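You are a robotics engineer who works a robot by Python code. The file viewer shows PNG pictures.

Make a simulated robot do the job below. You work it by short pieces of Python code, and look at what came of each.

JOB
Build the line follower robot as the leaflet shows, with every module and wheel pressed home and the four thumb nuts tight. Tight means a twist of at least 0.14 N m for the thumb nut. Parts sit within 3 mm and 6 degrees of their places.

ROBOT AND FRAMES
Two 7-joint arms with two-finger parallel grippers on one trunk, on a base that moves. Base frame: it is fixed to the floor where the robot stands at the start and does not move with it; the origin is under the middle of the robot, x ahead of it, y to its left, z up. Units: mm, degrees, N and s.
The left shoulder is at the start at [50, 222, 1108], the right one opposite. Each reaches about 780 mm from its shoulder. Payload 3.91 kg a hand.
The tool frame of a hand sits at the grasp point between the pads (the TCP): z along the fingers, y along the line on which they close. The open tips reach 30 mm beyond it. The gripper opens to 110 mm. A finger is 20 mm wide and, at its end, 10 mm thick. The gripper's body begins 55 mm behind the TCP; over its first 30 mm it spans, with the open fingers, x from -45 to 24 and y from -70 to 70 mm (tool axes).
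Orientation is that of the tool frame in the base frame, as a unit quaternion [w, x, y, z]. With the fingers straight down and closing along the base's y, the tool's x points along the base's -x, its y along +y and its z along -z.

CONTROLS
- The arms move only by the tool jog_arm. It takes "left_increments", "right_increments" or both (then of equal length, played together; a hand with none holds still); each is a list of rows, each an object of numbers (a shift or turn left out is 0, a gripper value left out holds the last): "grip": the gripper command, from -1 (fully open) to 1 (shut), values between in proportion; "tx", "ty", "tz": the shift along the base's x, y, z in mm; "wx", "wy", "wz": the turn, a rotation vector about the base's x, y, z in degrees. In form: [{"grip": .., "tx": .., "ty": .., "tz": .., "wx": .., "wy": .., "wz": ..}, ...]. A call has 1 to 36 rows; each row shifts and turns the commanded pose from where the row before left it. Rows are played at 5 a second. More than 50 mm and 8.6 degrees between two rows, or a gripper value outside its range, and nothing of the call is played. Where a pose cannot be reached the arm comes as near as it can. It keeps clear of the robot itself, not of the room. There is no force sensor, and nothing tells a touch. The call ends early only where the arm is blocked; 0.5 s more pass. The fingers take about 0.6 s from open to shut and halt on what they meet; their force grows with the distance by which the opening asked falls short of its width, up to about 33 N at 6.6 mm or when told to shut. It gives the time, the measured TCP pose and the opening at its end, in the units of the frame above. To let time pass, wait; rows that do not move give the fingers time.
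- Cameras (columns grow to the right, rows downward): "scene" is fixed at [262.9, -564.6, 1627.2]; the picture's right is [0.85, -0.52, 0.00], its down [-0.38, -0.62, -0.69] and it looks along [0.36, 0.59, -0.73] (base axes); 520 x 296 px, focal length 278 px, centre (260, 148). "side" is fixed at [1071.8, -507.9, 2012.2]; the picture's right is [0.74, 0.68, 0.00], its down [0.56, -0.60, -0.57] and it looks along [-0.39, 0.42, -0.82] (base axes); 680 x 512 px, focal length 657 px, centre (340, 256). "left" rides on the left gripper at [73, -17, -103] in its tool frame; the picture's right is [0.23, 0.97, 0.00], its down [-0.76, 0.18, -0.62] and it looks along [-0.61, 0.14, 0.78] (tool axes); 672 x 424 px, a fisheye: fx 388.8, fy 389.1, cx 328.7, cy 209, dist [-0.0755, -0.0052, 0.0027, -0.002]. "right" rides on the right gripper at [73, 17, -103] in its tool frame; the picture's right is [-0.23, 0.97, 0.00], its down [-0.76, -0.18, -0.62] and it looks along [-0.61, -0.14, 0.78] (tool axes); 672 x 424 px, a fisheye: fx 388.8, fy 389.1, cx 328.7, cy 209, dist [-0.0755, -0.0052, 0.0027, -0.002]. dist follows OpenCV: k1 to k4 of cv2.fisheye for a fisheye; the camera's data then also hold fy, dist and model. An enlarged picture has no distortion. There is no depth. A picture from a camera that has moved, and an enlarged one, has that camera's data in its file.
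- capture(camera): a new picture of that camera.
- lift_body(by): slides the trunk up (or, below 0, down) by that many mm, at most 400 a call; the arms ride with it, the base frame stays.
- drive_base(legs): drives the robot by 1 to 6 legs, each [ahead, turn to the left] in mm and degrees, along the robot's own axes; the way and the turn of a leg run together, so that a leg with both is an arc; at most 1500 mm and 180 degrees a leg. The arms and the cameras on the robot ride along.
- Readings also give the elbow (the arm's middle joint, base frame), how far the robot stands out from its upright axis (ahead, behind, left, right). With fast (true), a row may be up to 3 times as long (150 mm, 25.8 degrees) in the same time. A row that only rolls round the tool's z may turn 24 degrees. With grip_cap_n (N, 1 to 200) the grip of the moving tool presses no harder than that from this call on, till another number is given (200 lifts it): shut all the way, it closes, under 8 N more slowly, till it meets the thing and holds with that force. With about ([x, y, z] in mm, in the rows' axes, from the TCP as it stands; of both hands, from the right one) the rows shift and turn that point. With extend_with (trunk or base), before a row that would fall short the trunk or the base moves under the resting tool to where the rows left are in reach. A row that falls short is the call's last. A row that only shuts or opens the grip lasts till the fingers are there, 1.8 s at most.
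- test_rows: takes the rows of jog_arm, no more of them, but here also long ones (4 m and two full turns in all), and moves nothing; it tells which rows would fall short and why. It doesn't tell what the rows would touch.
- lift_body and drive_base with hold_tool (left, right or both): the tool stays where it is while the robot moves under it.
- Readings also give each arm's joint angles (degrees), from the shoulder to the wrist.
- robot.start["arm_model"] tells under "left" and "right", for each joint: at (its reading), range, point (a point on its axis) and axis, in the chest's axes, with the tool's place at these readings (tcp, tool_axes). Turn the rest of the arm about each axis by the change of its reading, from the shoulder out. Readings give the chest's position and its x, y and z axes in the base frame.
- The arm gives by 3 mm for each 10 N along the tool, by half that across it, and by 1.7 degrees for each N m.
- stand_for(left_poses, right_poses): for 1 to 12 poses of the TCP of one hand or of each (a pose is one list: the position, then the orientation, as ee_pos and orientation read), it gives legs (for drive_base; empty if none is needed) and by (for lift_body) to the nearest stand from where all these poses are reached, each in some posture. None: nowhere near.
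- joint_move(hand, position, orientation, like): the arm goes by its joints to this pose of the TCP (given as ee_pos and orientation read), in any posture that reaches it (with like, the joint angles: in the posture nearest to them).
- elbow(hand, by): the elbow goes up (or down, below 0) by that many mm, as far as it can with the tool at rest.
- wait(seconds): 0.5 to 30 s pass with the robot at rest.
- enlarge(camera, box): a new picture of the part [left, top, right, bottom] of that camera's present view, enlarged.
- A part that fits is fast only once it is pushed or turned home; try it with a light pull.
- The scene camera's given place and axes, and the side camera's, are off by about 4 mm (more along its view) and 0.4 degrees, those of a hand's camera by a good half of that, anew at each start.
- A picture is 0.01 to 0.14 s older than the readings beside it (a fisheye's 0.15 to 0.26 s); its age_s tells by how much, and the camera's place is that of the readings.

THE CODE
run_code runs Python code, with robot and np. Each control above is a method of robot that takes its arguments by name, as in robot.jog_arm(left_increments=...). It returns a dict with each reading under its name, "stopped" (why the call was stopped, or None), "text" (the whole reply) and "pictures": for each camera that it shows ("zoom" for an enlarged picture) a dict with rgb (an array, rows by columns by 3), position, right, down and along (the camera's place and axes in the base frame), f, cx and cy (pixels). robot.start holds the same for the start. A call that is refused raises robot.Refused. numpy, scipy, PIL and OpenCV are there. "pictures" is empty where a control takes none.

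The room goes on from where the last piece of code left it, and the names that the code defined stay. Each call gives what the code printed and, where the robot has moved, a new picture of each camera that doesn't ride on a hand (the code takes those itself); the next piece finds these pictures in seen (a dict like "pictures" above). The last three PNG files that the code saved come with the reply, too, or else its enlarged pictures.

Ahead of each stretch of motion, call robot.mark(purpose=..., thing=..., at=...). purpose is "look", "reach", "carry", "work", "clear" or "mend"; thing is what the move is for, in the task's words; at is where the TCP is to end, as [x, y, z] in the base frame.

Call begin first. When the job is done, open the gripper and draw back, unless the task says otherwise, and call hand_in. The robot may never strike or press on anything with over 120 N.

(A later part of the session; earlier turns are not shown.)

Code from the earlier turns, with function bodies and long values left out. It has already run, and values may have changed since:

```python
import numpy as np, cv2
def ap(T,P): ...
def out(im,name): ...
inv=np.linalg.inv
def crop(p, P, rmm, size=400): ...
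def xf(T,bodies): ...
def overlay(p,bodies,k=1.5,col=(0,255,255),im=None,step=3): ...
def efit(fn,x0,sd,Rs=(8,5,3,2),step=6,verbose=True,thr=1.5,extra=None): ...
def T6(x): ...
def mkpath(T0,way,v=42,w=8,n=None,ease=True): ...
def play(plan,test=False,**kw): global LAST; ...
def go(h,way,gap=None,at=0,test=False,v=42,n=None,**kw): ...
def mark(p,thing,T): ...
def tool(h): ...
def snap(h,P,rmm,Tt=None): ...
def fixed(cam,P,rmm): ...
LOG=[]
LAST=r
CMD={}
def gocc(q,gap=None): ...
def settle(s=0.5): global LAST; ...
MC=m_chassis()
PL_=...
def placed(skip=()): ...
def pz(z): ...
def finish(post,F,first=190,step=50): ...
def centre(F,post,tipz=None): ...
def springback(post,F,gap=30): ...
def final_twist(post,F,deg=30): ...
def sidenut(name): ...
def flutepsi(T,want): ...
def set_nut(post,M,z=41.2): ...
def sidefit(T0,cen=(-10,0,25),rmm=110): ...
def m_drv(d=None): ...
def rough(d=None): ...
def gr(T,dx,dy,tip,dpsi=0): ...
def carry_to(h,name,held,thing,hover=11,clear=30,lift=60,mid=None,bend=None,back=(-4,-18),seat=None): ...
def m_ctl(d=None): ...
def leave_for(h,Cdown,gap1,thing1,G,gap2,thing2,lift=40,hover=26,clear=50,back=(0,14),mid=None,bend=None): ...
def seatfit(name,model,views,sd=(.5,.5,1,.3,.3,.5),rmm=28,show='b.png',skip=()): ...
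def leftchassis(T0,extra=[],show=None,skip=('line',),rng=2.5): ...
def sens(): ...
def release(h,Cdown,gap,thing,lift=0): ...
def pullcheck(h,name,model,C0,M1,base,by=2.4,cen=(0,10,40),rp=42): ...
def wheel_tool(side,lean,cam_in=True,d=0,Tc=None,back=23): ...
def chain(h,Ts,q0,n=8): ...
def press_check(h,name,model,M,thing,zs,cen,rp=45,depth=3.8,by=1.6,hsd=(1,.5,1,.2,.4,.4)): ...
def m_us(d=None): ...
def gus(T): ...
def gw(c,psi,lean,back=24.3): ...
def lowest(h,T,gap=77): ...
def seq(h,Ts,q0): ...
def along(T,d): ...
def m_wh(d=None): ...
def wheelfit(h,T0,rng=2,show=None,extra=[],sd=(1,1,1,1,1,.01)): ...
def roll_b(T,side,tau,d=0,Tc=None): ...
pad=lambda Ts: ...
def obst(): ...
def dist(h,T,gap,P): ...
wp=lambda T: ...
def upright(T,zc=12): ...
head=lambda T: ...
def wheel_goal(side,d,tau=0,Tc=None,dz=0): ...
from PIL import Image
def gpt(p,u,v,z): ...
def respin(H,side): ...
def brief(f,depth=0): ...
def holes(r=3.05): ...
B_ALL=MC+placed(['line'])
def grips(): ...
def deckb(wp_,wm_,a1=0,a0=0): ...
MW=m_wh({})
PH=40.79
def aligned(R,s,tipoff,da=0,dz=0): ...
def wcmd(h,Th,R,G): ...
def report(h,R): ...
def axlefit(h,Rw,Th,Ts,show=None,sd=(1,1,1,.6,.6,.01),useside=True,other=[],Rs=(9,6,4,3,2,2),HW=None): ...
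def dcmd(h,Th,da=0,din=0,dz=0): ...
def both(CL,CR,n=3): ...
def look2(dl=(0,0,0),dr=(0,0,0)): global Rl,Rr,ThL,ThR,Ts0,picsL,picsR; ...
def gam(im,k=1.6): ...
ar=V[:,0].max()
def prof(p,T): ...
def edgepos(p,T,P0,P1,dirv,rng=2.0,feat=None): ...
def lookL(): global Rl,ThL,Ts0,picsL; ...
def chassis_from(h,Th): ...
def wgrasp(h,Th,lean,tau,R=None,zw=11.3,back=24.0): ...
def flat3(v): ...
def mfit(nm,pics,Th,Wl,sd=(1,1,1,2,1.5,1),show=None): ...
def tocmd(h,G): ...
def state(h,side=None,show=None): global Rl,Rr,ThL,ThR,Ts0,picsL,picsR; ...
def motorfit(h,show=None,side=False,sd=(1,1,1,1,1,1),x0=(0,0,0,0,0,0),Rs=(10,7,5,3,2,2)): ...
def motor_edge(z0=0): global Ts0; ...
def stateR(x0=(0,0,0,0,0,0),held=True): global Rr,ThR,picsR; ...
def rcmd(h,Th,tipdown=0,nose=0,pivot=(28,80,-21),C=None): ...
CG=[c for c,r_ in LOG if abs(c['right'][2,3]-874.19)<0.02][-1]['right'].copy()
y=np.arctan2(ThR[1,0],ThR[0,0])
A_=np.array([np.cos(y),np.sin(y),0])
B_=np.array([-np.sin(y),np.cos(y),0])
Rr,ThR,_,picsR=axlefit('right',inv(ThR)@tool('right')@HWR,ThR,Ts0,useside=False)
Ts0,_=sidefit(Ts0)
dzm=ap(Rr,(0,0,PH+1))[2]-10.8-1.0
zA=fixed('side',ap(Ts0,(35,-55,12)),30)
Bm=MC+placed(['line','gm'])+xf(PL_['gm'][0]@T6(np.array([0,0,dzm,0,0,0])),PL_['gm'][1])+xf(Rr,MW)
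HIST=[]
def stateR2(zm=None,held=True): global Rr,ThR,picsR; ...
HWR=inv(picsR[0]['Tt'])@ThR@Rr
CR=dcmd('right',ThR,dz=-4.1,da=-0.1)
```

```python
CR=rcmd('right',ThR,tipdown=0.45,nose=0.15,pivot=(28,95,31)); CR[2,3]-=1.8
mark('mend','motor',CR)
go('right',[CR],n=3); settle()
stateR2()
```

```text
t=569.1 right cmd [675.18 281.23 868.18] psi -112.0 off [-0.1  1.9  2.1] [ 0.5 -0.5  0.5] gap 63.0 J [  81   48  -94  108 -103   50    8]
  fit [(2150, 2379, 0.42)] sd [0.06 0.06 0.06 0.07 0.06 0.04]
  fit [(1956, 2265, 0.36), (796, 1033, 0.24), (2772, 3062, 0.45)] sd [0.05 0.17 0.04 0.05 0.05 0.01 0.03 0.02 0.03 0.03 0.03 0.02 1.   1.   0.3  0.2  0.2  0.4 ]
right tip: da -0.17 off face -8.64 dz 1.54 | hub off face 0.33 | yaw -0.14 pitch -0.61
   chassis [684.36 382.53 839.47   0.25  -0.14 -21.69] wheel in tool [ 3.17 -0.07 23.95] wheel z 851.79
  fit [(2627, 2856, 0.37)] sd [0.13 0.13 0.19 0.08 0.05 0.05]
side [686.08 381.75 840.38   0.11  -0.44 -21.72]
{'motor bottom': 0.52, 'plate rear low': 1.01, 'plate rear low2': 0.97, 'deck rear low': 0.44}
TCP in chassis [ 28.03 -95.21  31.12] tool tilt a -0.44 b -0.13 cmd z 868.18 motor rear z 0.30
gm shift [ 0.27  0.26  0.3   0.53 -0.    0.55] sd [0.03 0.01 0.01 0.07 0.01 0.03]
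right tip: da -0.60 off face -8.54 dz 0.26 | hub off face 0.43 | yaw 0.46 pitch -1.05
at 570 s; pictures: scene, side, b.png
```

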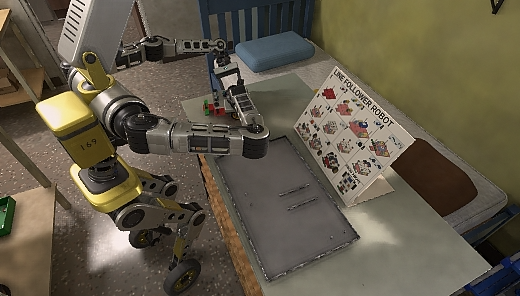

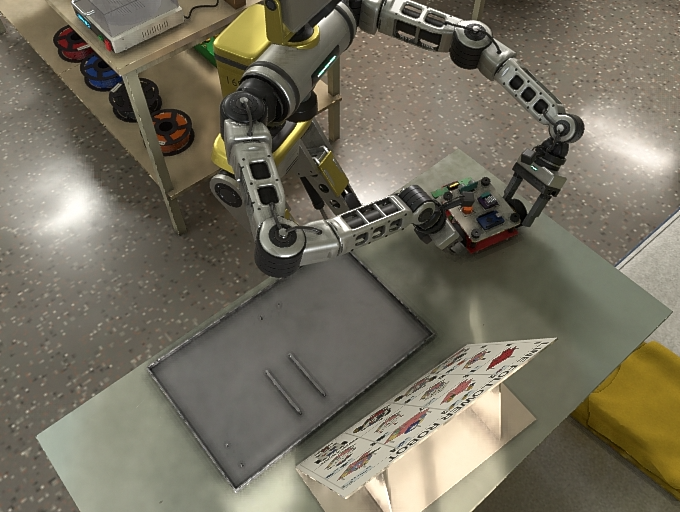

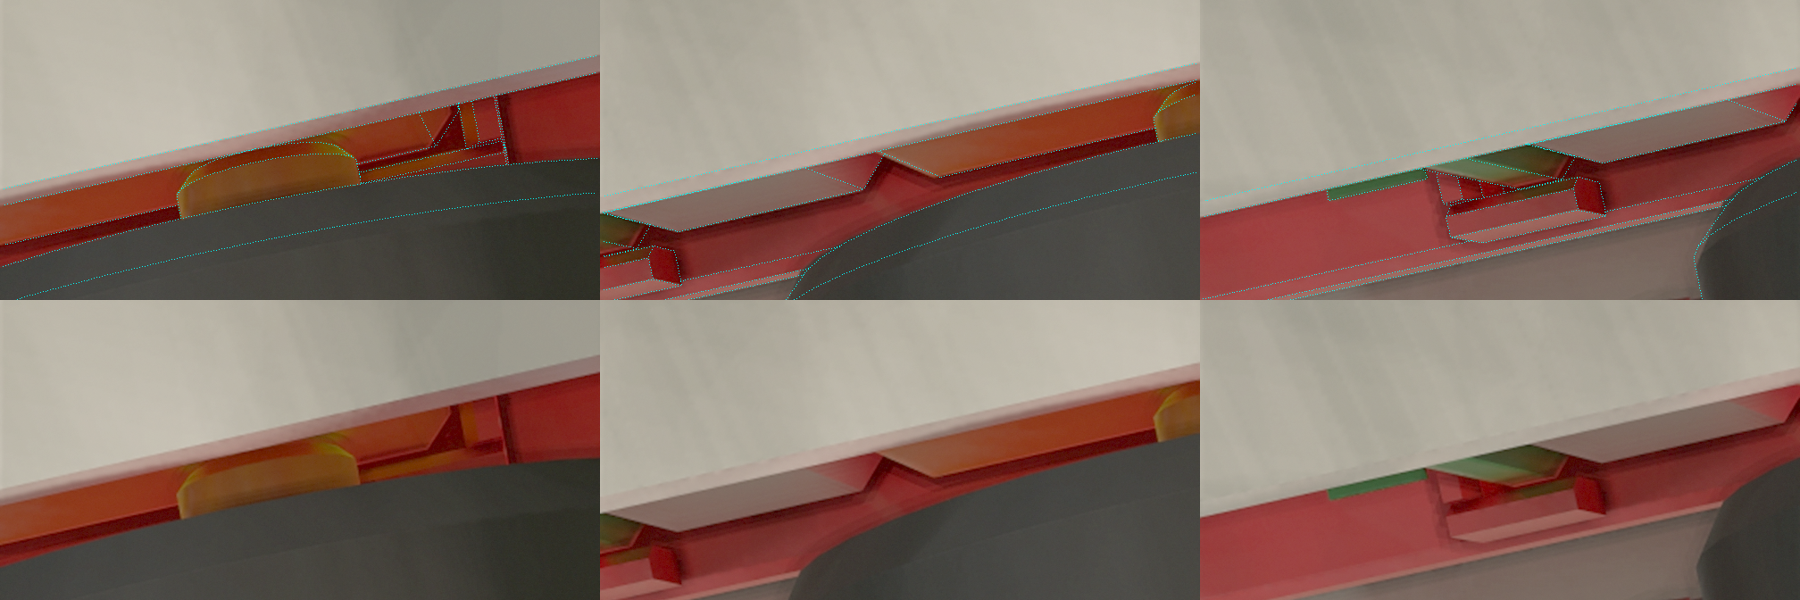

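```python
CR=rcmd('right',ThR,tipdown=0.4,nose=0.2,pivot=(28,95,31)); CR[2,3]-=1.3
mark('mend','motor',CR)
go('right',[CR],n=2); settle()
stateR2()
```

```text
t=570.2 right cmd [675.18 281.23 866.89] psi -112.0 off [-0.1  2.1  3.6] [ 0.6 -0.5  0.4] gap 63.0 J [  81   48  -94  108 -103   50    8]
  fit [(2154, 2380, 0.45)] sd [0.06 0.06 0.06 0.07 0.06 0.04]
  fit [(1940, 2249, 0.35), (717, 987, 0.21), (2757, 3045, 0.45)] sd [0.06 0.16 0.05 0.1  0.05 0.01 0.03 0.02 0.03 0.03 0.03 0.02 1.   1.   0.3  0.2  0.2  0.4 ]
right tip: da -0.23 off face -9.05 dz 1.79 | hub off face -0.08 | yaw -0.07 pitch -0.38
   chassis [684.72 381.88 840.11   0.25  -0.16 -21.65] wheel in tool [ 3.42 -0.14 24.04] wheel z 852.57
  fit [(2612, 2832, 0.37)] sd [0.13 0.13 0.19 0.08 0.05 0.04]
side [686.07 381.76 840.38   0.12  -0.45 -21.71]
{'motor bottom': 0.57, 'plate rear low': 0.99, 'plate rear low2': 0.93, 'deck rear low': 0.43}
TCP in chassis [ 28.   -94.95  31.3 ] tool tilt a -0.80 b -0.13 cmd z 866.89 motor rear z 0.25
gm shift [ 0.23  0.29  0.25 -0.08 -0.    0.62] sd [0.03 0.02 0.01 0.19 0.01 0.04]
right tip: da -0.51 off face -8.79 dz 0.64 | hub off face 0.18 | yaw 0.60 pitch -0.10
at 571 s; pictures: scene, side, b.png
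```

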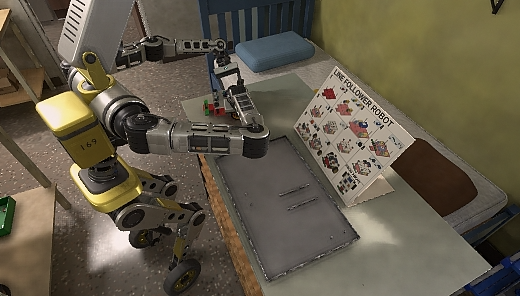

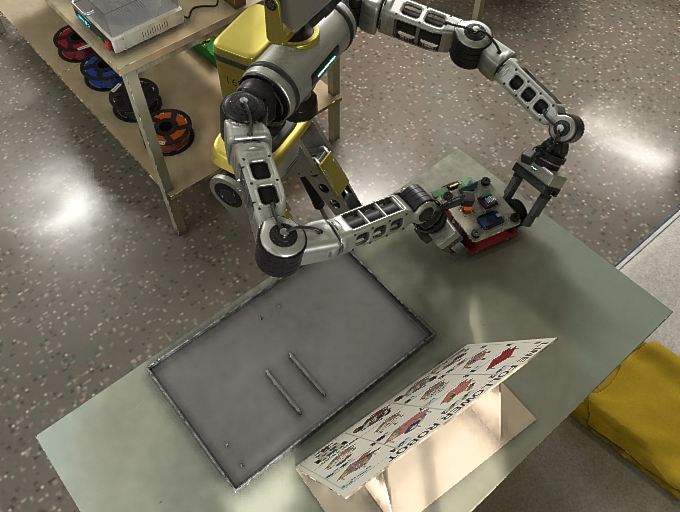

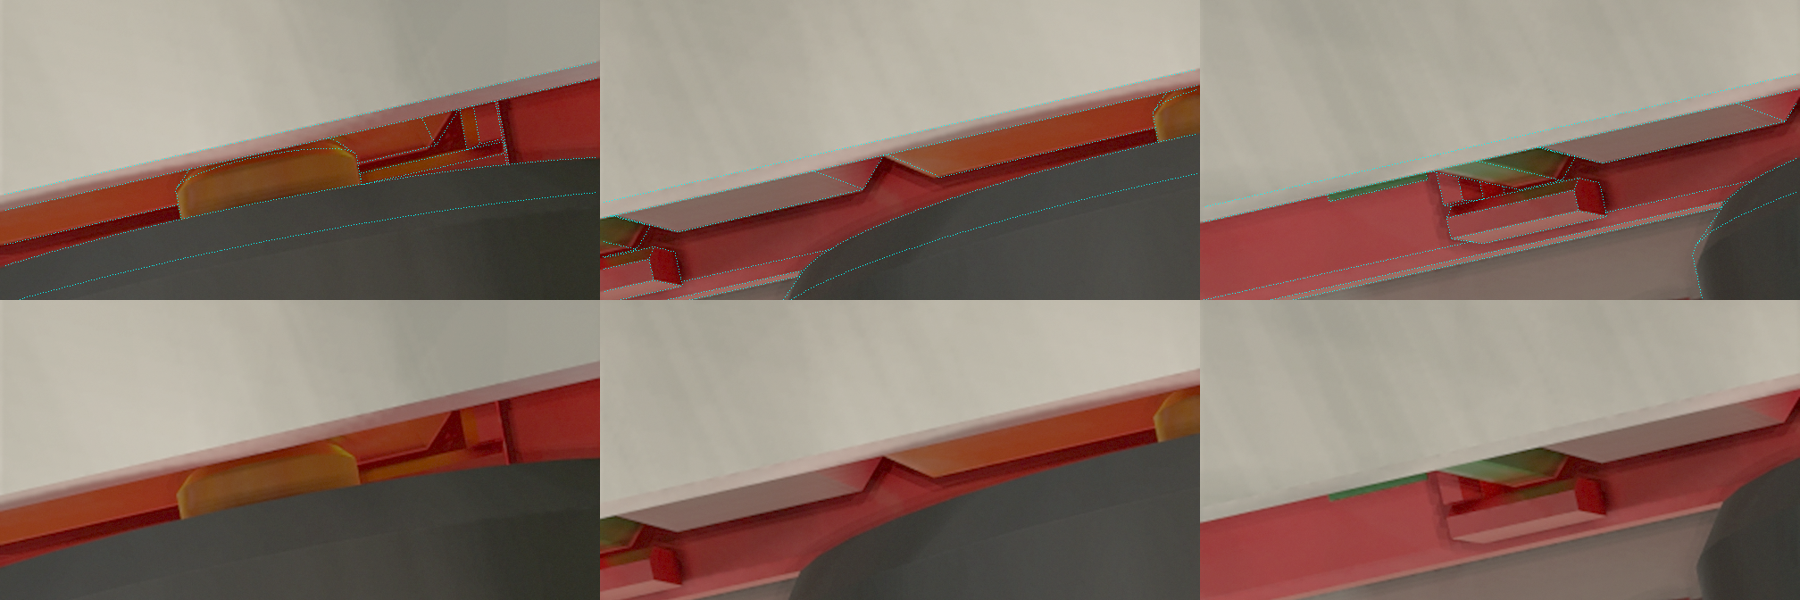

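```python
CR=rcmd('right',ThR,tipdown=-1.05,nose=-0.3,pivot=(28,95,31)); CR[2,3]=871.2; CR[:3,3]-=0.3*B_
mark('mend','motor',CR)
go('right',[CR],n=4)
play({'right':([CR]*2,{0:0})},grip_cap_n=8); settle()
stateR2()
```

```text
t=571.7 right cmd [675.07 280.94 871.2 ] psi -112.0 off [0.5 1.4 0.1] [-0.2 -0.2  0.6] gap 63.0 J [  81   49  -94  108 -102   50    7]
 t=572.1 right cmd [675.07 280.94 871.2 ] psi -112.0 off [0.5 1.4 0.1] [-0.2 -0.2  0.6] gap 63.7 J [  81   49  -94  108 -102   50    7]
  fit [(2110, 2356, 0.46)] sd [0.06 0.06 0.06 0.07 0.06 0.04]
  fit [(1923, 2259, 0.47), (830, 1062, 0.25), (2801, 3084, 0.45)] sd [0.05 0.18 0.04 0.05 0.05 0.01 0.03 0.02 0.03 0.03 0.03 0.02 1.   1.   0.3  0.2  0.2  0.4 ]
right tip: da -0.12 off face -8.13 dz 1.05 | hub off face 0.84 | yaw -0.17 pitch -0.55
   chassis [684.41 382.13 840.14   0.04  -0.1  -21.61] wheel in tool [ 3.02 -0.08 24.2 ] wheel z 852.23
  fit [(2641, 2846, 0.38)] sd [0.13 0.13 0.19 0.08 0.05 0.05]
side [686.06 381.7  840.37   0.12  -0.46 -21.72]
{'motor bottom': 0.51, 'plate rear low': 1.01, 'plate rear low2': 0.93, 'deck rear low': 0.44}
TCP in chassis [ 28.15 -95.76  30.88] tool tilt a -0.38 b -0.30 cmd z 871.20 motor rear z 0.37
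gm shift [-0.22 -0.55  0.37 -1.59 -0.    0.06] sd [0.02 0.01 0.01 0.07 0.01 0.04]
right tip: da -0.06 off face -8.40 dz 0.05 | hub off face 0.57 | yaw -0.02 pitch 0.89
at 573 s; pictures: scene, side, b.png
```

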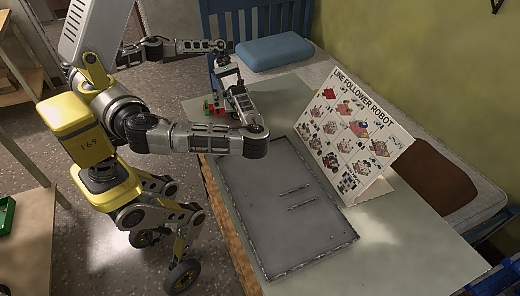

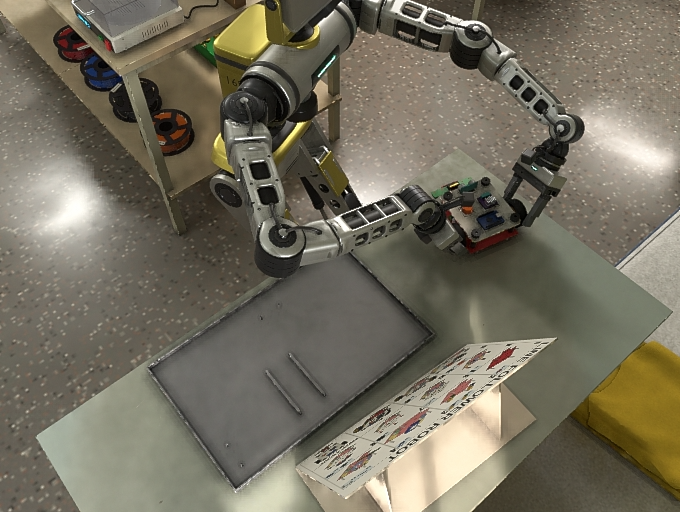

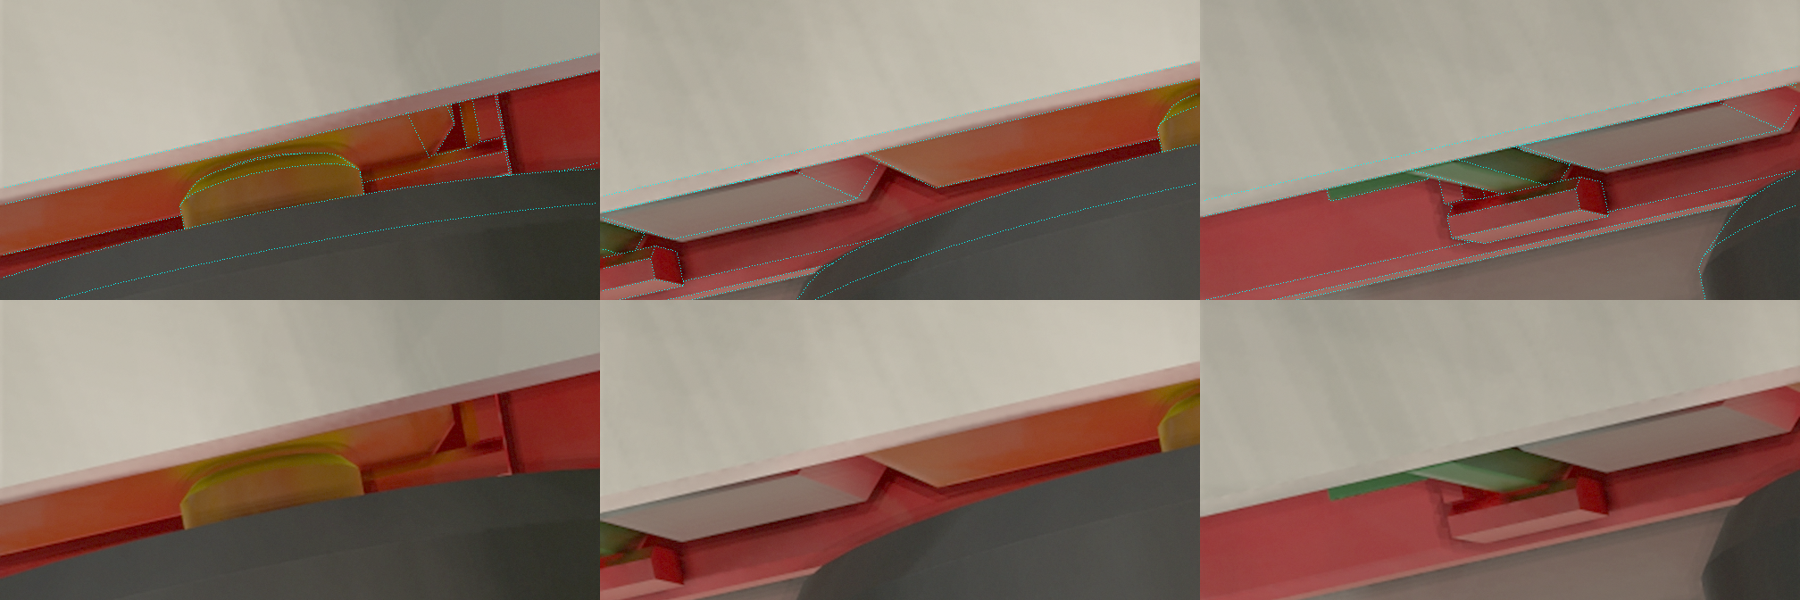

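```python
CR=rcmd('right',ThR,tipdown=0.6,pivot=(28,50,5)); CR[2,3]+=2.3
mark('work','motor',CR)
go('right',[CR],n=4); settle()
HWR=inv(picsR[0]['Tt'])@ThR@Rr
stateR2()
```

```text
t=573.5 right cmd [675.17 281.2  873.98] psi -112.0 off [-1.  1. -2.] [-0.2 -0.2  0.4] gap 63.9 J [  82   48  -93  108 -102   51    7]
  fit [(2150, 2378, 0.46)] sd [0.06 0.06 0.06 0.07 0.06 0.04]
  fit [(2007, 2311, 0.42), (816, 1045, 0.23), (2775, 3086, 0.45)] sd [0.05 0.18 0.04 0.05 0.05 0.01 0.03 0.02 0.03 0.02 0.03 0.02 1.   1.   0.3  0.2  0.2  0.4 ]
right tip: da -0.06 off face -8.19 dz 2.73 | hub off face 0.78 | yaw -0.17 pitch -1.19
   chassis [684.12 381.69 839.83   0.25  -0.14 -21.65] wheel in tool [ 3.07 -0.08 24.14] wheel z 853.62
  fit [(2595, 2824, 0.37)] sd [0.13 0.13 0.19 0.08 0.05 0.04]
side [686.02 381.63 840.35   0.09  -0.45 -21.74]
{'motor bottom': 1.83, 'plate rear low': 1.03, 'plate rear low2': 0.95, 'deck rear low': 0.43}
TCP in chassis [ 28.24 -95.49  32.98] tool tilt a -1.02 b -0.36 cmd z 873.98 motor rear z 1.80
gm shift [ 0.37 -0.43  1.8  -0.05 -0.    0.52] sd [0.03 0.02 0.01 0.13 0.01 0.04]
right tip: da -0.59 off face -8.56 dz 0.21 | hub off face 0.41 | yaw 0.43 pitch -1.16
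at 574 s; pictures: scene, side, b.png
```

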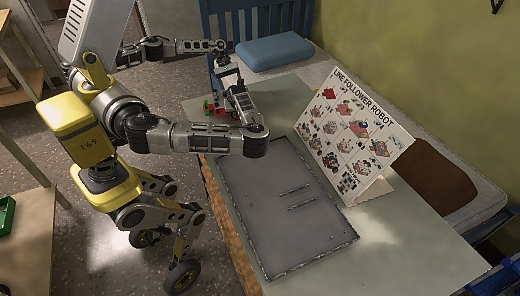

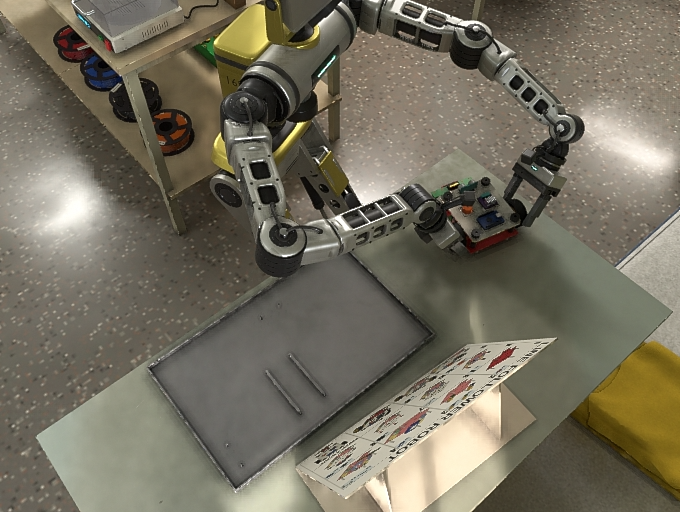

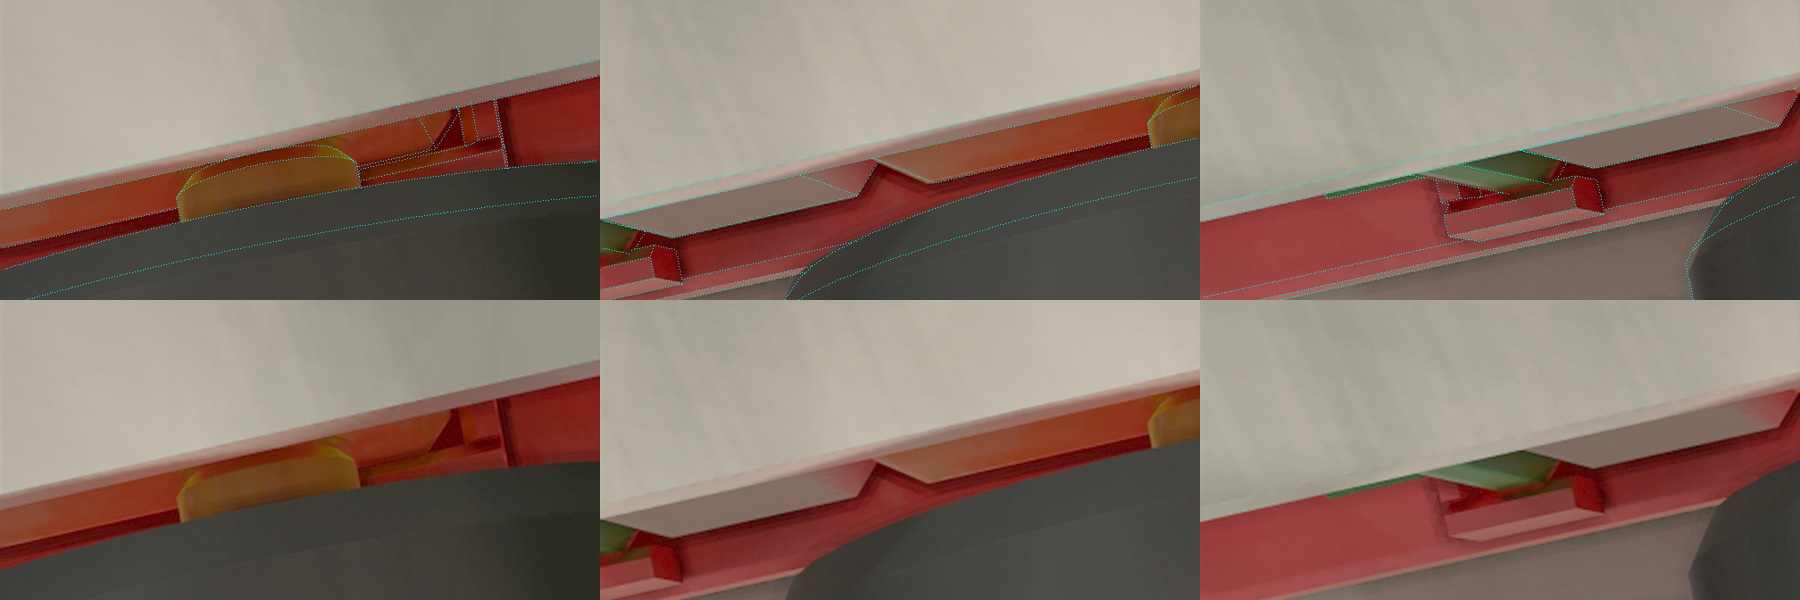

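```python
prev=None
for C_,r_ in LOG:
    if 425<r_['time_s']<505:
        s='%.0f'%r_['time_s']
        for h in ('left','right'):
            if prev is None or np.abs(prev[0][h]-C_[h]).max()>1e-6 or abs(prev[1][h+'_finger_gap']-r_[h+'_finger_gap'])>0.5:
                s+=' |%s %.1f>%.1f lag %.1f g%.0f'%(h[0],C_[h][2,3],r_[h+'_ee_pos'][2],r_[h+'_ee_pos'][2]-C_[h][2,3],r_[h+'_finger_gap'])+' (%d,%d)'%tuple(C_[h][:2,3])
        print(s)
    prev=(C_,r_)
```

```text
425 |r 918.9>918.7 lag -0.2 g30 (676,401)
430 |r 885.6>885.6 lag -0.0 g44 (724,-88)
432 |r 859.5>858.9 lag -0.6 g33 (723,-89)
436 |r 927.2>926.7 lag -0.5 g33 (717,359)
438 |l 875.1>875.4 lag 0.3 g29 (567,421) |r 965.0>964.2 lag -0.8 g33 (690,190)
440 |l 878.1>878.3 lag 0.2 g29 (567,421)
441 |l 871.3>874.8 lag 3.5 g29 (567,420)
442 |l 869.8>874.6 lag 4.8 g29 (567,420)
443 |l 868.3>874.5 lag 6.2 g29 (568,420)
444 |l 866.8>874.1 lag 7.3 g29 (568,420)
445 |l 876.1>876.1 lag -0.0 g29 (566,421)
447 |l 871.4>874.9 lag 3.5 g29 (566,422)
448 |l 871.8>872.2 lag 0.4 g29 (567,422)
450 |l 870.3>872.5 lag 2.2 g29 (567,421)
451 |l 873.6>873.0 lag -0.6 g29 (566,422)
452 |l 871.0>871.5 lag 0.5 g42 (567,421)
454 |l 944.9>945.3 lag 0.4 g32 (676,403)
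456 |l 919.8>921.1 lag 1.3 g21 (677,402)
458 |l 924.3>924.5 lag 0.2 g21 (677,402)
460 |l 915.3>919.4 lag 4.1 g21 (678,402)
461 |l 921.3>919.5 lag -1.8 g21 (678,402)
462 |l 919.0>919.5 lag 0.5 g31 (678,402)
465 |l 1000.0>1000.9 lag 0.9 g80 (455,470) |r 924.4>923.3 lag -1.1 g33 (719,360)
467 |r 911.4>914.3 lag 2.9 g33 (718,360)
469 |r 916.8>914.6 lag -2.2 g33 (718,360)
470 |r 915.3>914.2 lag -1.1 g37 (718,360)
473 |r 886.5>884.9 lag -1.6 g32 (662,27)
475 |r 861.6>860.1 lag -1.5 g20 (661,26)
478 |r 925.8>924.9 lag -0.9 g20 (662,351)
480 |r 912.7>916.2 lag 3.5 g20 (662,350)
482 |r 917.9>916.2 lag -1.7 g20 (662,350)
483 |r 916.8>916.4 lag -0.4 g30 (662,350)
487 |r 896.9>895.5 lag -1.4 g55 (495,-10)
489 |r 865.6>866.2 lag 0.6 g44 (495,-10)
493 |r 930.8>931.2 lag 0.4 g44 (636,394)
496 |r 917.9>921.7 lag 3.8 g44 (637,392)
497 |r 923.3>921.3 lag -2.0 g44 (637,392)
498 |r 921.7>921.7 lag -0.0 g52 (637,392)
503 |r 892.6>891.6 lag -1.0 g78 (597,-270)
at 574 s; pictures: none, as the robot has not moved
```

```python
import os,glob
print(os.getcwd()); fs=sorted(glob.glob('*.png'),key=os.path.getmtime); print(len(fs),fs[-5:])
print({k:(v if np.size(v)<4 else np.shape(v)) for k,v in picsR[1].items()})
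for f_ in fs[-2:]:
    im_=Image.open(f_); print(f_,im_.size,{k:str(v)[:400] for k,v in im_.info.items()})
```

```text
/workdir/runs/start0
15 ['left.png', 'right.png', 'c.png', 'a.png', 'b.png']
{'position': array([695.94, 281.22, 999.97]), 'right': array([ 0.84, -0.53, -0.13]), 'down': array([-0.52, -0.85,  0.12]), 'along': array([-0.17, -0.04, -0.98]), 'f': 2296.3, 'cx': 430.8, 'cy': 963.2, 'age_s': 0.216, 'rgb': (672, 672, 3), 'Tt': (4, 4), 'h': 'right', '_im': (672, 672, 3), '_sig': 0.9, '_id': 139988253248080}
a.png (672, 672) {}
b.png (672, 672) {}
at 574 s; pictures: none, as the robot has not moved
```

```python
prev=None
for C_,r_ in LOG:
    if 150<r_['time_s']<215 or 395<r_['time_s']<426:
        s='%.0f'%r_['time_s']
        for h in ('left','right'):
            if prev is None or np.abs(prev[0][h]-C_[h]).max()>1e-6 or abs(prev[1][h+'_finger_gap']-r_[h+'_finger_gap'])>0.5:
                s+=' |%s %.1f>%.1f lag %.1f g%.0f'%(h[0],C_[h][2,3],r_[h+'_ee_pos'][2],r_[h+'_ee_pos'][2]-C_[h][2,3],r_[h+'_finger_gap'])+' (%d,%d)'%tuple(C_[h][:2,3])
        print(s)
    prev=(C_,r_)
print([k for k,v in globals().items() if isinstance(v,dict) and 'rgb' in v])
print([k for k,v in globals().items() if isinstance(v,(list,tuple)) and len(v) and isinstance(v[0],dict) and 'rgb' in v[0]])
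```

```text
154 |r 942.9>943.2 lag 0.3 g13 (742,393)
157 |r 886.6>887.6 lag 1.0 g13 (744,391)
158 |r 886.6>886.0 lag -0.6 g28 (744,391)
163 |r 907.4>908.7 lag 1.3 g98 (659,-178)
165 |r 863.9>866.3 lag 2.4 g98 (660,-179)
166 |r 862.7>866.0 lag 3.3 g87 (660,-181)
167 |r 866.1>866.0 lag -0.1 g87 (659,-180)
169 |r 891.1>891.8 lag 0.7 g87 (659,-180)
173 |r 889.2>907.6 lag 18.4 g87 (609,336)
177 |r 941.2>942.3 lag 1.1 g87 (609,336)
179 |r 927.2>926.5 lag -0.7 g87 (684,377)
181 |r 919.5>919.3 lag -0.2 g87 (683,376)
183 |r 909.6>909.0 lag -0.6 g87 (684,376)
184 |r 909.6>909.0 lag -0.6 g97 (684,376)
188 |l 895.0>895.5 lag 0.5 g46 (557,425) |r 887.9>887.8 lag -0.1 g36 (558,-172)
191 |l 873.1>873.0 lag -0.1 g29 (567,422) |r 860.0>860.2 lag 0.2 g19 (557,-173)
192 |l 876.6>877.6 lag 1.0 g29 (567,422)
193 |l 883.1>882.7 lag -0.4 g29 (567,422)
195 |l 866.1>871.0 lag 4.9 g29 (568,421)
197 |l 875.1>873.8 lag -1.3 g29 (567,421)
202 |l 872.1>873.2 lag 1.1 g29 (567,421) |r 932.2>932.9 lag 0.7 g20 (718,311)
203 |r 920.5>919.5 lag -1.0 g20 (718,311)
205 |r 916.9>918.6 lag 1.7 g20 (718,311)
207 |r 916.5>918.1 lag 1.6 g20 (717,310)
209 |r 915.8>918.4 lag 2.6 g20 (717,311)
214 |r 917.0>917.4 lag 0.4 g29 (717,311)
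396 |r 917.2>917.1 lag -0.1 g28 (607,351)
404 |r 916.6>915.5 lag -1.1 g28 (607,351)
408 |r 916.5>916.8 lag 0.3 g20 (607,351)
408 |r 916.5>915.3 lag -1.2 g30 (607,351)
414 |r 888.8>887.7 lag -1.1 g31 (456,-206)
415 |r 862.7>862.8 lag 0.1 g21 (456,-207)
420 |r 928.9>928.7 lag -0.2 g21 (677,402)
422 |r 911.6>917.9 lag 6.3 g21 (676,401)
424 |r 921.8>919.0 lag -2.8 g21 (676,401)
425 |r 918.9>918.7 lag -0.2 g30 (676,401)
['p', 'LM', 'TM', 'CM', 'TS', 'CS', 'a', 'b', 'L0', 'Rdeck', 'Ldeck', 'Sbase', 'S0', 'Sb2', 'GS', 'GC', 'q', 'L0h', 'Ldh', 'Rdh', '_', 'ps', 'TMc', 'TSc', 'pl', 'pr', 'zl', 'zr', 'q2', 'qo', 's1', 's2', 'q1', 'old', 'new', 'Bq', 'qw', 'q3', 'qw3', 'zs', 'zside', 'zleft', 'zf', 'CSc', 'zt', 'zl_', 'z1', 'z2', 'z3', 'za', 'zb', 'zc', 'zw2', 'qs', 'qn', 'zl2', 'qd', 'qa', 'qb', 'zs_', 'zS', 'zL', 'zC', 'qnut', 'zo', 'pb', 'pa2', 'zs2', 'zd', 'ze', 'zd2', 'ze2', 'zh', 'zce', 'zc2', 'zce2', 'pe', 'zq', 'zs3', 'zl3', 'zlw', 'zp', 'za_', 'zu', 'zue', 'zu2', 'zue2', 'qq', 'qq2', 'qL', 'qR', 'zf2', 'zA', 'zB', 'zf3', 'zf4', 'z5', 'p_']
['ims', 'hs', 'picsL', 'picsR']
at 574 s; pictures: none, as the robot has not moved
```

```python
HWR=inv(picsR[0]['Tt'])@ThR@Rr
C0=CMD['right'].copy(); U=dcmd('right',ThR,din=0.4,dz=7.3); CR=dcmd('right',ThR,din=0.4,dz=0.8)
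mark('mend','motor',CR)
play({'right':([C0]+mkpath(C0,[U],n=3)+[U]+mkpath(U,[CR],n=4),{0:0})},grip_cap_n=200); settle()
stateR2()
```

```text
t=576.1 right cmd [675.31 281.57 874.78] psi -112.0 off [-0.3  1.5 -1.2] [-0.2 -0.1  0.5] gap 63.5 J [  82   48  -93  108 -102   51    7]
  fit [(2187, 2415, 0.44)] sd [0.06 0.06 0.06 0.07 0.06 0.03]
  fit [(2012, 2315, 0.4), (699, 920, 0.21), (2810, 3097, 0.45)] sd [0.05 0.17 0.05 0.09 0.05 0.01 0.03 0.02 0.03 0.03 0.03 0.02 1.   1.   0.3  0.2  0.2  0.4 ]
right tip: da 0.05 off face -8.95 dz 3.91 | hub off face 0.02 | yaw -0.12 pitch -1.08
   chassis [683.87 381.54 839.28   0.07  -0.11 -21.63] wheel in tool [ 3.16 -0.07 24.09] wheel z 854.46
  fit [(2574, 2802, 0.38)] sd [0.13 0.13 0.19 0.08 0.05 0.05]
side [686.05 381.67 840.36   0.1   -0.46 -21.71]
{'motor bottom': 3.04, 'plate rear low': 1.03, 'plate rear low2': 0.95, 'deck rear low': 0.43}
TCP in chassis [ 28.31 -94.76  34.03] tool tilt a -1.07 b -0.36 cmd z 874.78 motor rear z 3.20
gm shift [ 0.5   0.22  3.2   0.45 -0.    0.52] sd [0.03 0.03 0.01 0.3  0.01 0.04]
right tip: da -0.59 off face -8.93 dz 0.09 | hub off face 0.04 | yaw 0.50 pitch -1.21
at 577 s; pictures: scene, side, b.png
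```

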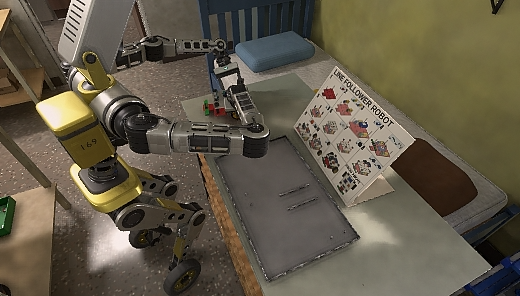

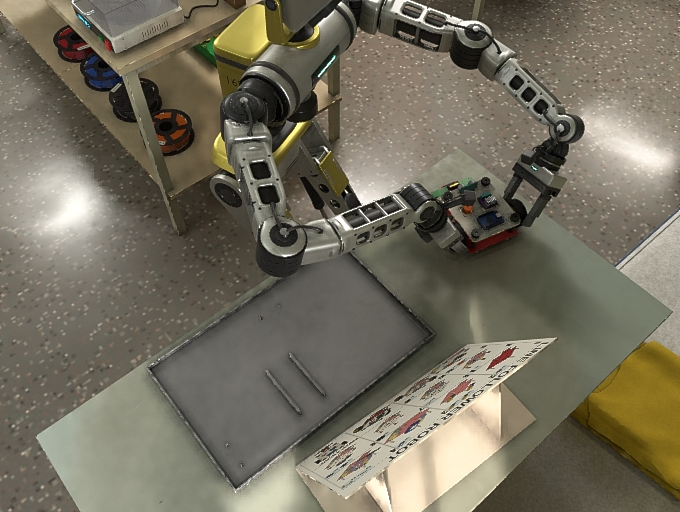

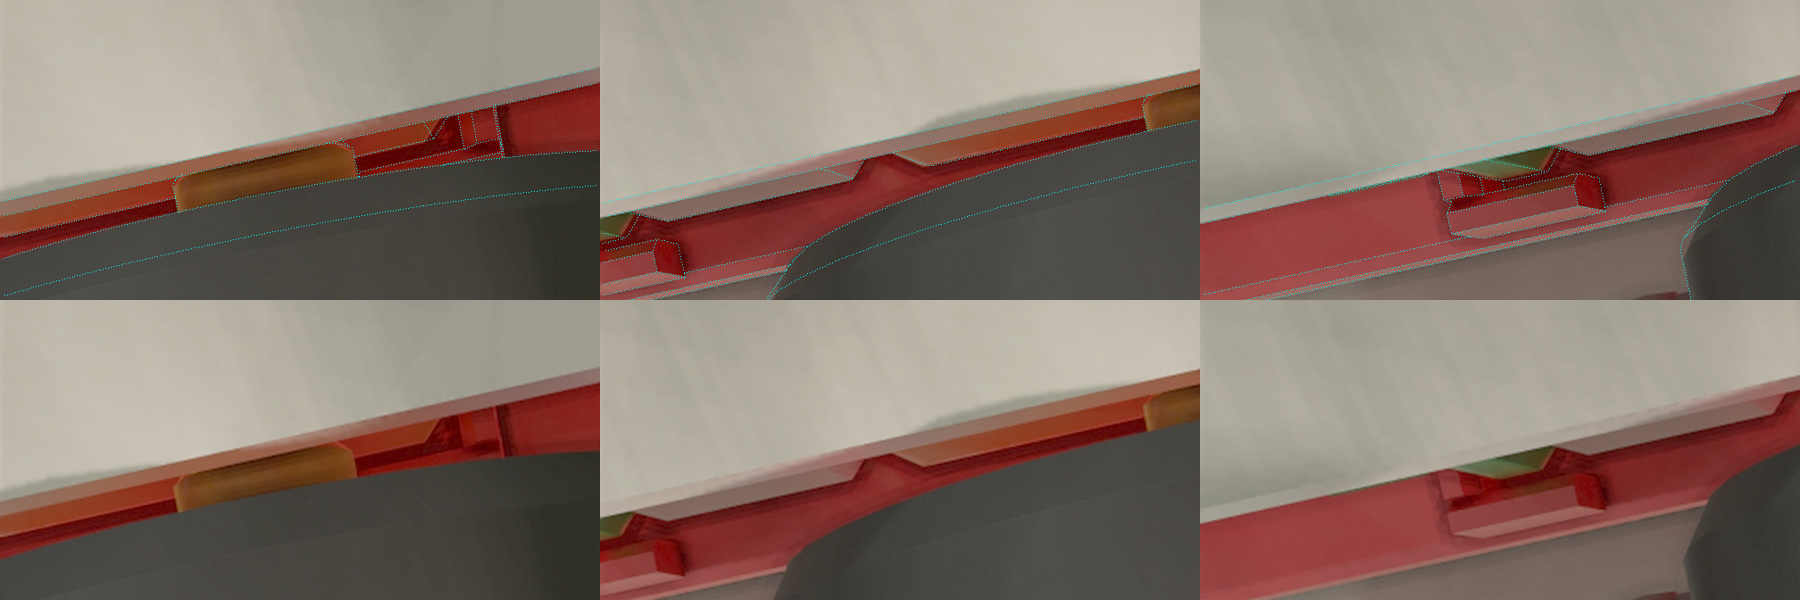

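```python
CR=rcmd('right',ThR,nose=0.15,pivot=(28,95,31)); CR[2,3]-=2.6; CR[:3,3]-=0.15*B_
mark('mend','motor',CR)
go('right',[CR],n=3); settle()
stateR2()
```

```text
t=577.3 right cmd [675.25 281.43 872.18] psi -112.0 off [0.  0.5 0.1] [-0.2 -0.6  0.5] gap 63.5 J [  81   48  -93  108 -103   51    8]
  fit [(2187, 2408, 0.45)] sd [0.06 0.06 0.06 0.07 0.06 0.03]
  fit [(1986, 2296, 0.37), (763, 1001, 0.23), (2796, 3070, 0.47)] sd [0.05 0.17 0.05 0.06 0.05 0.01 0.03 0.02 0.03 0.03 0.03 0.02 1.   1.   0.3  0.2  0.2  0.4 ]
right tip: da 0.08 off face -8.54 dz 2.65 | hub off face 0.43 | yaw -0.10 pitch -1.17
   chassis [684.48 381.2  839.99   0.29  -0.18 -21.64] wheel in tool [ 3.2  -0.07 23.95] wheel z 853.64
  fit [(2593, 2835, 0.37)] sd [0.13 0.13 0.19 0.08 0.05 0.05]
side [686.06 381.68 840.35   0.11  -0.46 -21.72]
{'motor bottom': 1.29, 'plate rear low': 1.02, 'plate rear low2': 0.96, 'deck rear low': 0.42}
TCP in chassis [ 28.16 -95.13  32.67] tool tilt a -1.07 b 0.14 cmd z 872.18 motor rear z 1.50
gm shift [ 0.38  0.02  1.5  -0.06 -0.    0.26] sd [0.03 0.02 0.01 0.19 0.01 0.03]
right tip: da -0.39 off face -8.73 dz 0.36 | hub off face 0.24 | yaw 0.25 pitch -0.79
at 578 s; pictures: scene, side, b.png
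```

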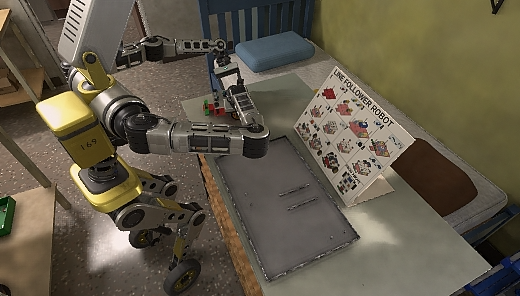

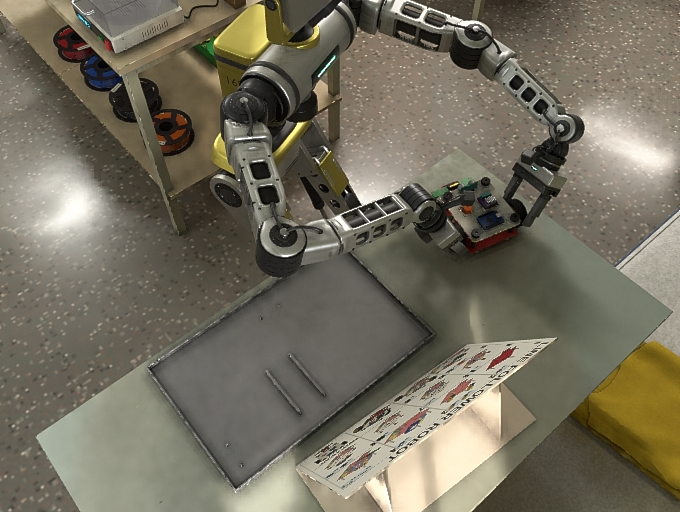

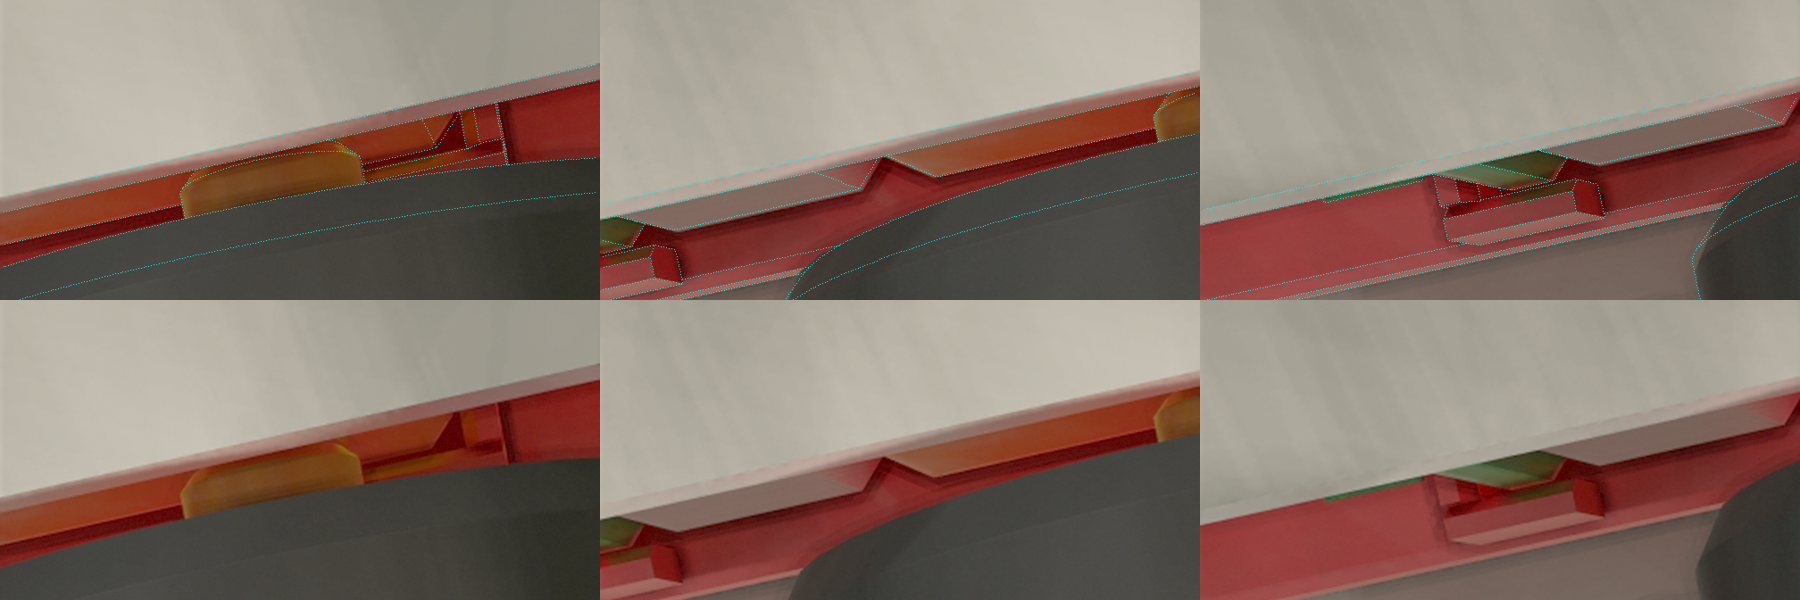

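```python
CR=rcmd('right',ThR,tipdown=0.25,pivot=(28,95,31)); CR[2,3]-=1.4; CR[:3,3]+=0.2*B_
mark('mend','motor',CR)
go('right',[CR],n=2); settle()
stateR2()
```

```text
t=578.5 right cmd [675.33 281.62 870.78] psi -112.0 off [ 0.5 -0.6  1.5] [ 0.3 -0.6  0.3] gap 63.5 J [  81   48  -93  108 -103   50    8]
  fit [(2135, 2391, 0.45)] sd [0.06 0.06 0.06 0.07 0.06 0.04]
  fit [(1925, 2271, 0.43), (819, 1052, 0.22), (2782, 3065, 0.46)] sd [0.05 0.17 0.04 0.05 0.05 0.01 0.03 0.02 0.03 0.02 0.03 0.02 1.   1.   0.3  0.2  0.2  0.4 ]
right tip: da -0.20 off face -8.35 dz 1.24 | hub off face 0.62 | yaw -0.07 pitch -0.66
   chassis [685.4  380.48 840.58  -0.07  -0.03 -21.71] wheel in tool [ 3.16 -0.1  23.94] wheel z 853.06
  fit [(2655, 2867, 0.38)] sd [0.13 0.13 0.19 0.08 0.05 0.04]
side [686.04 381.67 840.36   0.1   -0.45 -21.72]
{'motor bottom': 0.48, 'plate rear low': 0.97, 'plate rear low2': 0.94, 'deck rear low': 0.42}
TCP in chassis [ 27.97 -95.47  30.86] tool tilt a -0.51 b -0.14 cmd z 870.78 motor rear z 0.21
gm shift [-0.14 -0.29  0.21 -0.55 -0.    0.12] sd [0.03 0.01 0.01 0.07 0.01 0.04]
right tip: da -0.20 off face -8.53 dz 0.18 | hub off face 0.44 | yaw 0.12 pitch -0.35
at 579 s; pictures: scene, side, b.png
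```

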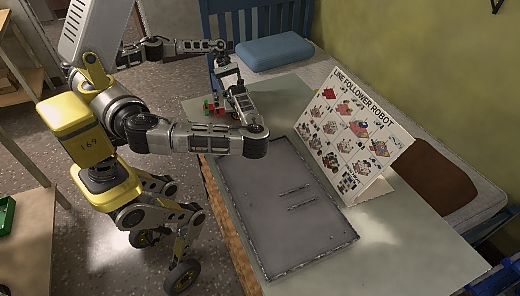

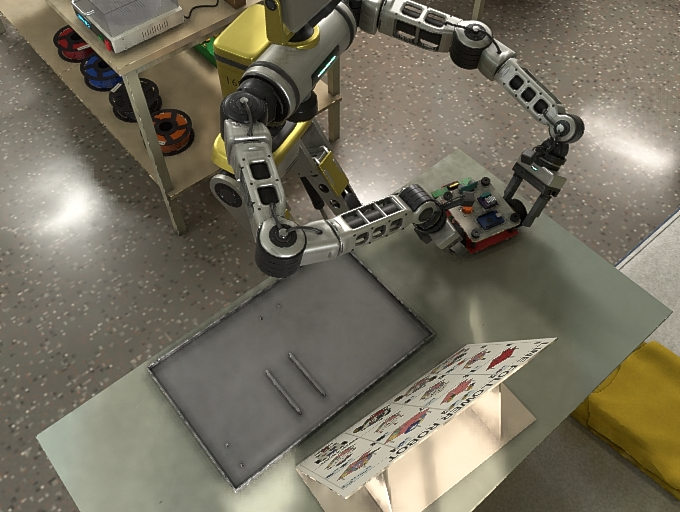

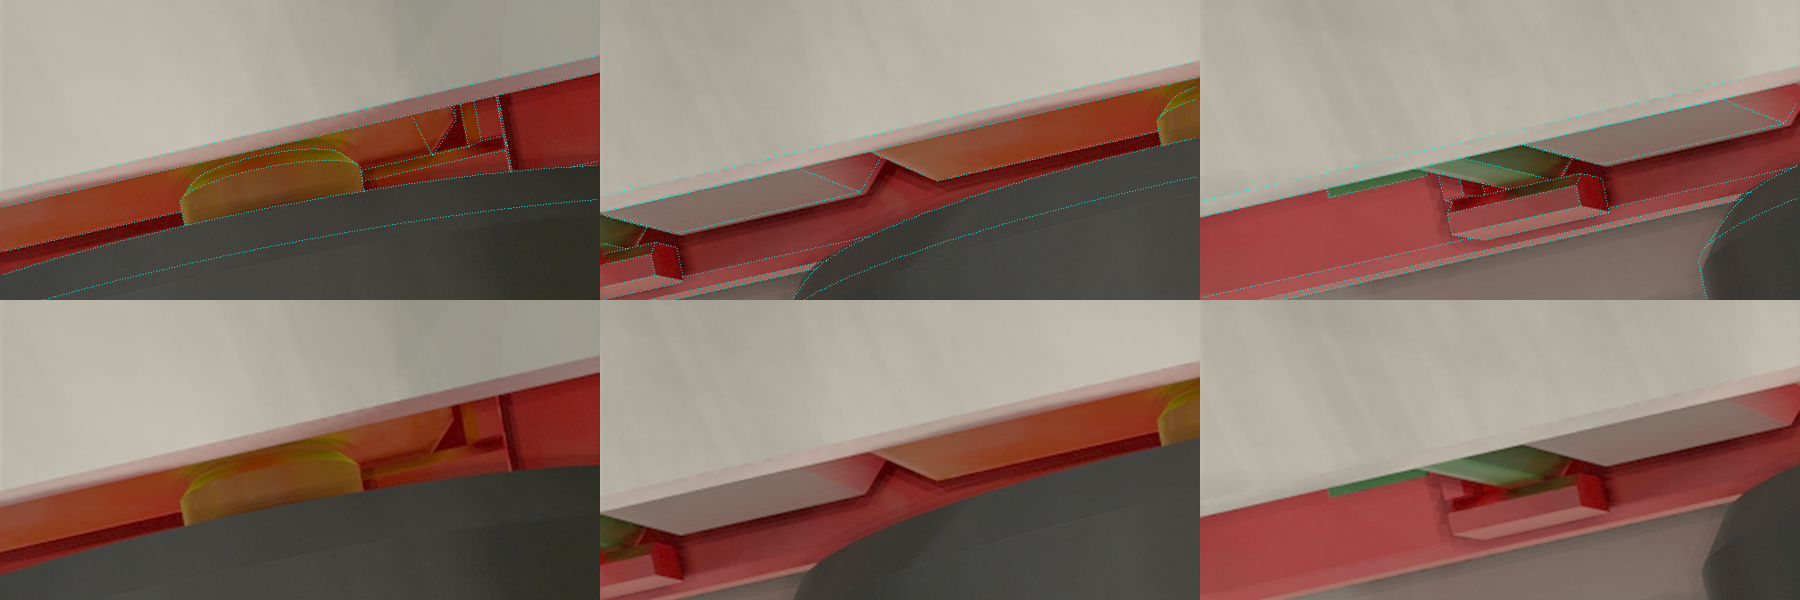

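```python
def bestfit(h,Th,Rw,nm_skip=True,verbose=True):
    """chassis in the hand camera, from several starts; the motor on that side is left out"""
    s=1 if h=='left' else -1; Tt=tool(h); nm='bm' if s>0 else 'gm'
    P=[snap(h,ap(Th,(25,s*55,20)),50,Tt),snap(h,ap(Th,(28,s*62,12)),20,Tt),snap(h,ap(Th,(-18,s*60,10)),22,Tt),snap(h,ap(Th,(5,s*35,35)),70,Tt)]
    oc=gocc(P[0]); B0=MC+placed(['line',nm]); W=xf(Th@Rw,MW); res=[]
    for dr in (-0.4,0,0.4):
        T0=Th@T6(np.array([0,s*62,20,0,0,0.]))@T6(np.array([0,0,0,dr,0,0.]))@T6(np.array([0,-s*62,-20,0,0,0.]))
        fn=lambda x:[(p,xf(T0@T6(x),B0)+W+oc) for p in P]
        x=efit(fn,np.zeros(6),[1.5,1.5,1.5,.5,.5,.5],Rs=(9,6,4,3,2,2),step=4,verbose=verbose); T=T0@T6(x); Hm=inv(T)@Tt
        if verbose: print('  start',dr,'TCP',np.round(Hm[:3,3],2),'tilt a %.2f b %.2f'%(np.degrees(np.arcsin(Hm[2,0]))-33,np.degrees(Hm[2,1])))
        res.append(T)
    return res,P
res_,P_=bestfit('right',ThR,Rr)
out(np.hstack([overlay(P_[0],xf(T_,B_ALL),k=1.7) for T_ in (res_[0],res_[2])]),'/tmp/a.png')
```

```text
fit [(2075, 2428, 0.38), (753, 953, 0.2), (1204, 1319, 0.32), (2731, 3052, 0.5)] sd [0.02 0.01 0.03 0.02 0.03 0.01]
  start -0.4 TCP [ 27.92 -95.53  31.23] tilt a -0.80 b -0.18
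  fit [(2051, 2417, 0.37), (754, 950, 0.2), (1200, 1318, 0.32), (2744, 3068, 0.49)] sd [0.02 0.01 0.03 0.02 0.03 0.01]
  start 0 TCP [ 27.92 -95.53  31.23] tilt a -0.80 b -0.18
  fit [(2062, 2422, 0.38), (747, 941, 0.21), (1195, 1313, 0.32), (2734, 3057, 0.5)] sd [0.02 0.01 0.03 0.02 0.03 0.01]
  start 0.4 TCP [ 27.92 -95.53  31.23] tilt a -0.80 b -0.18
at 579 s; pictures: a.png
```

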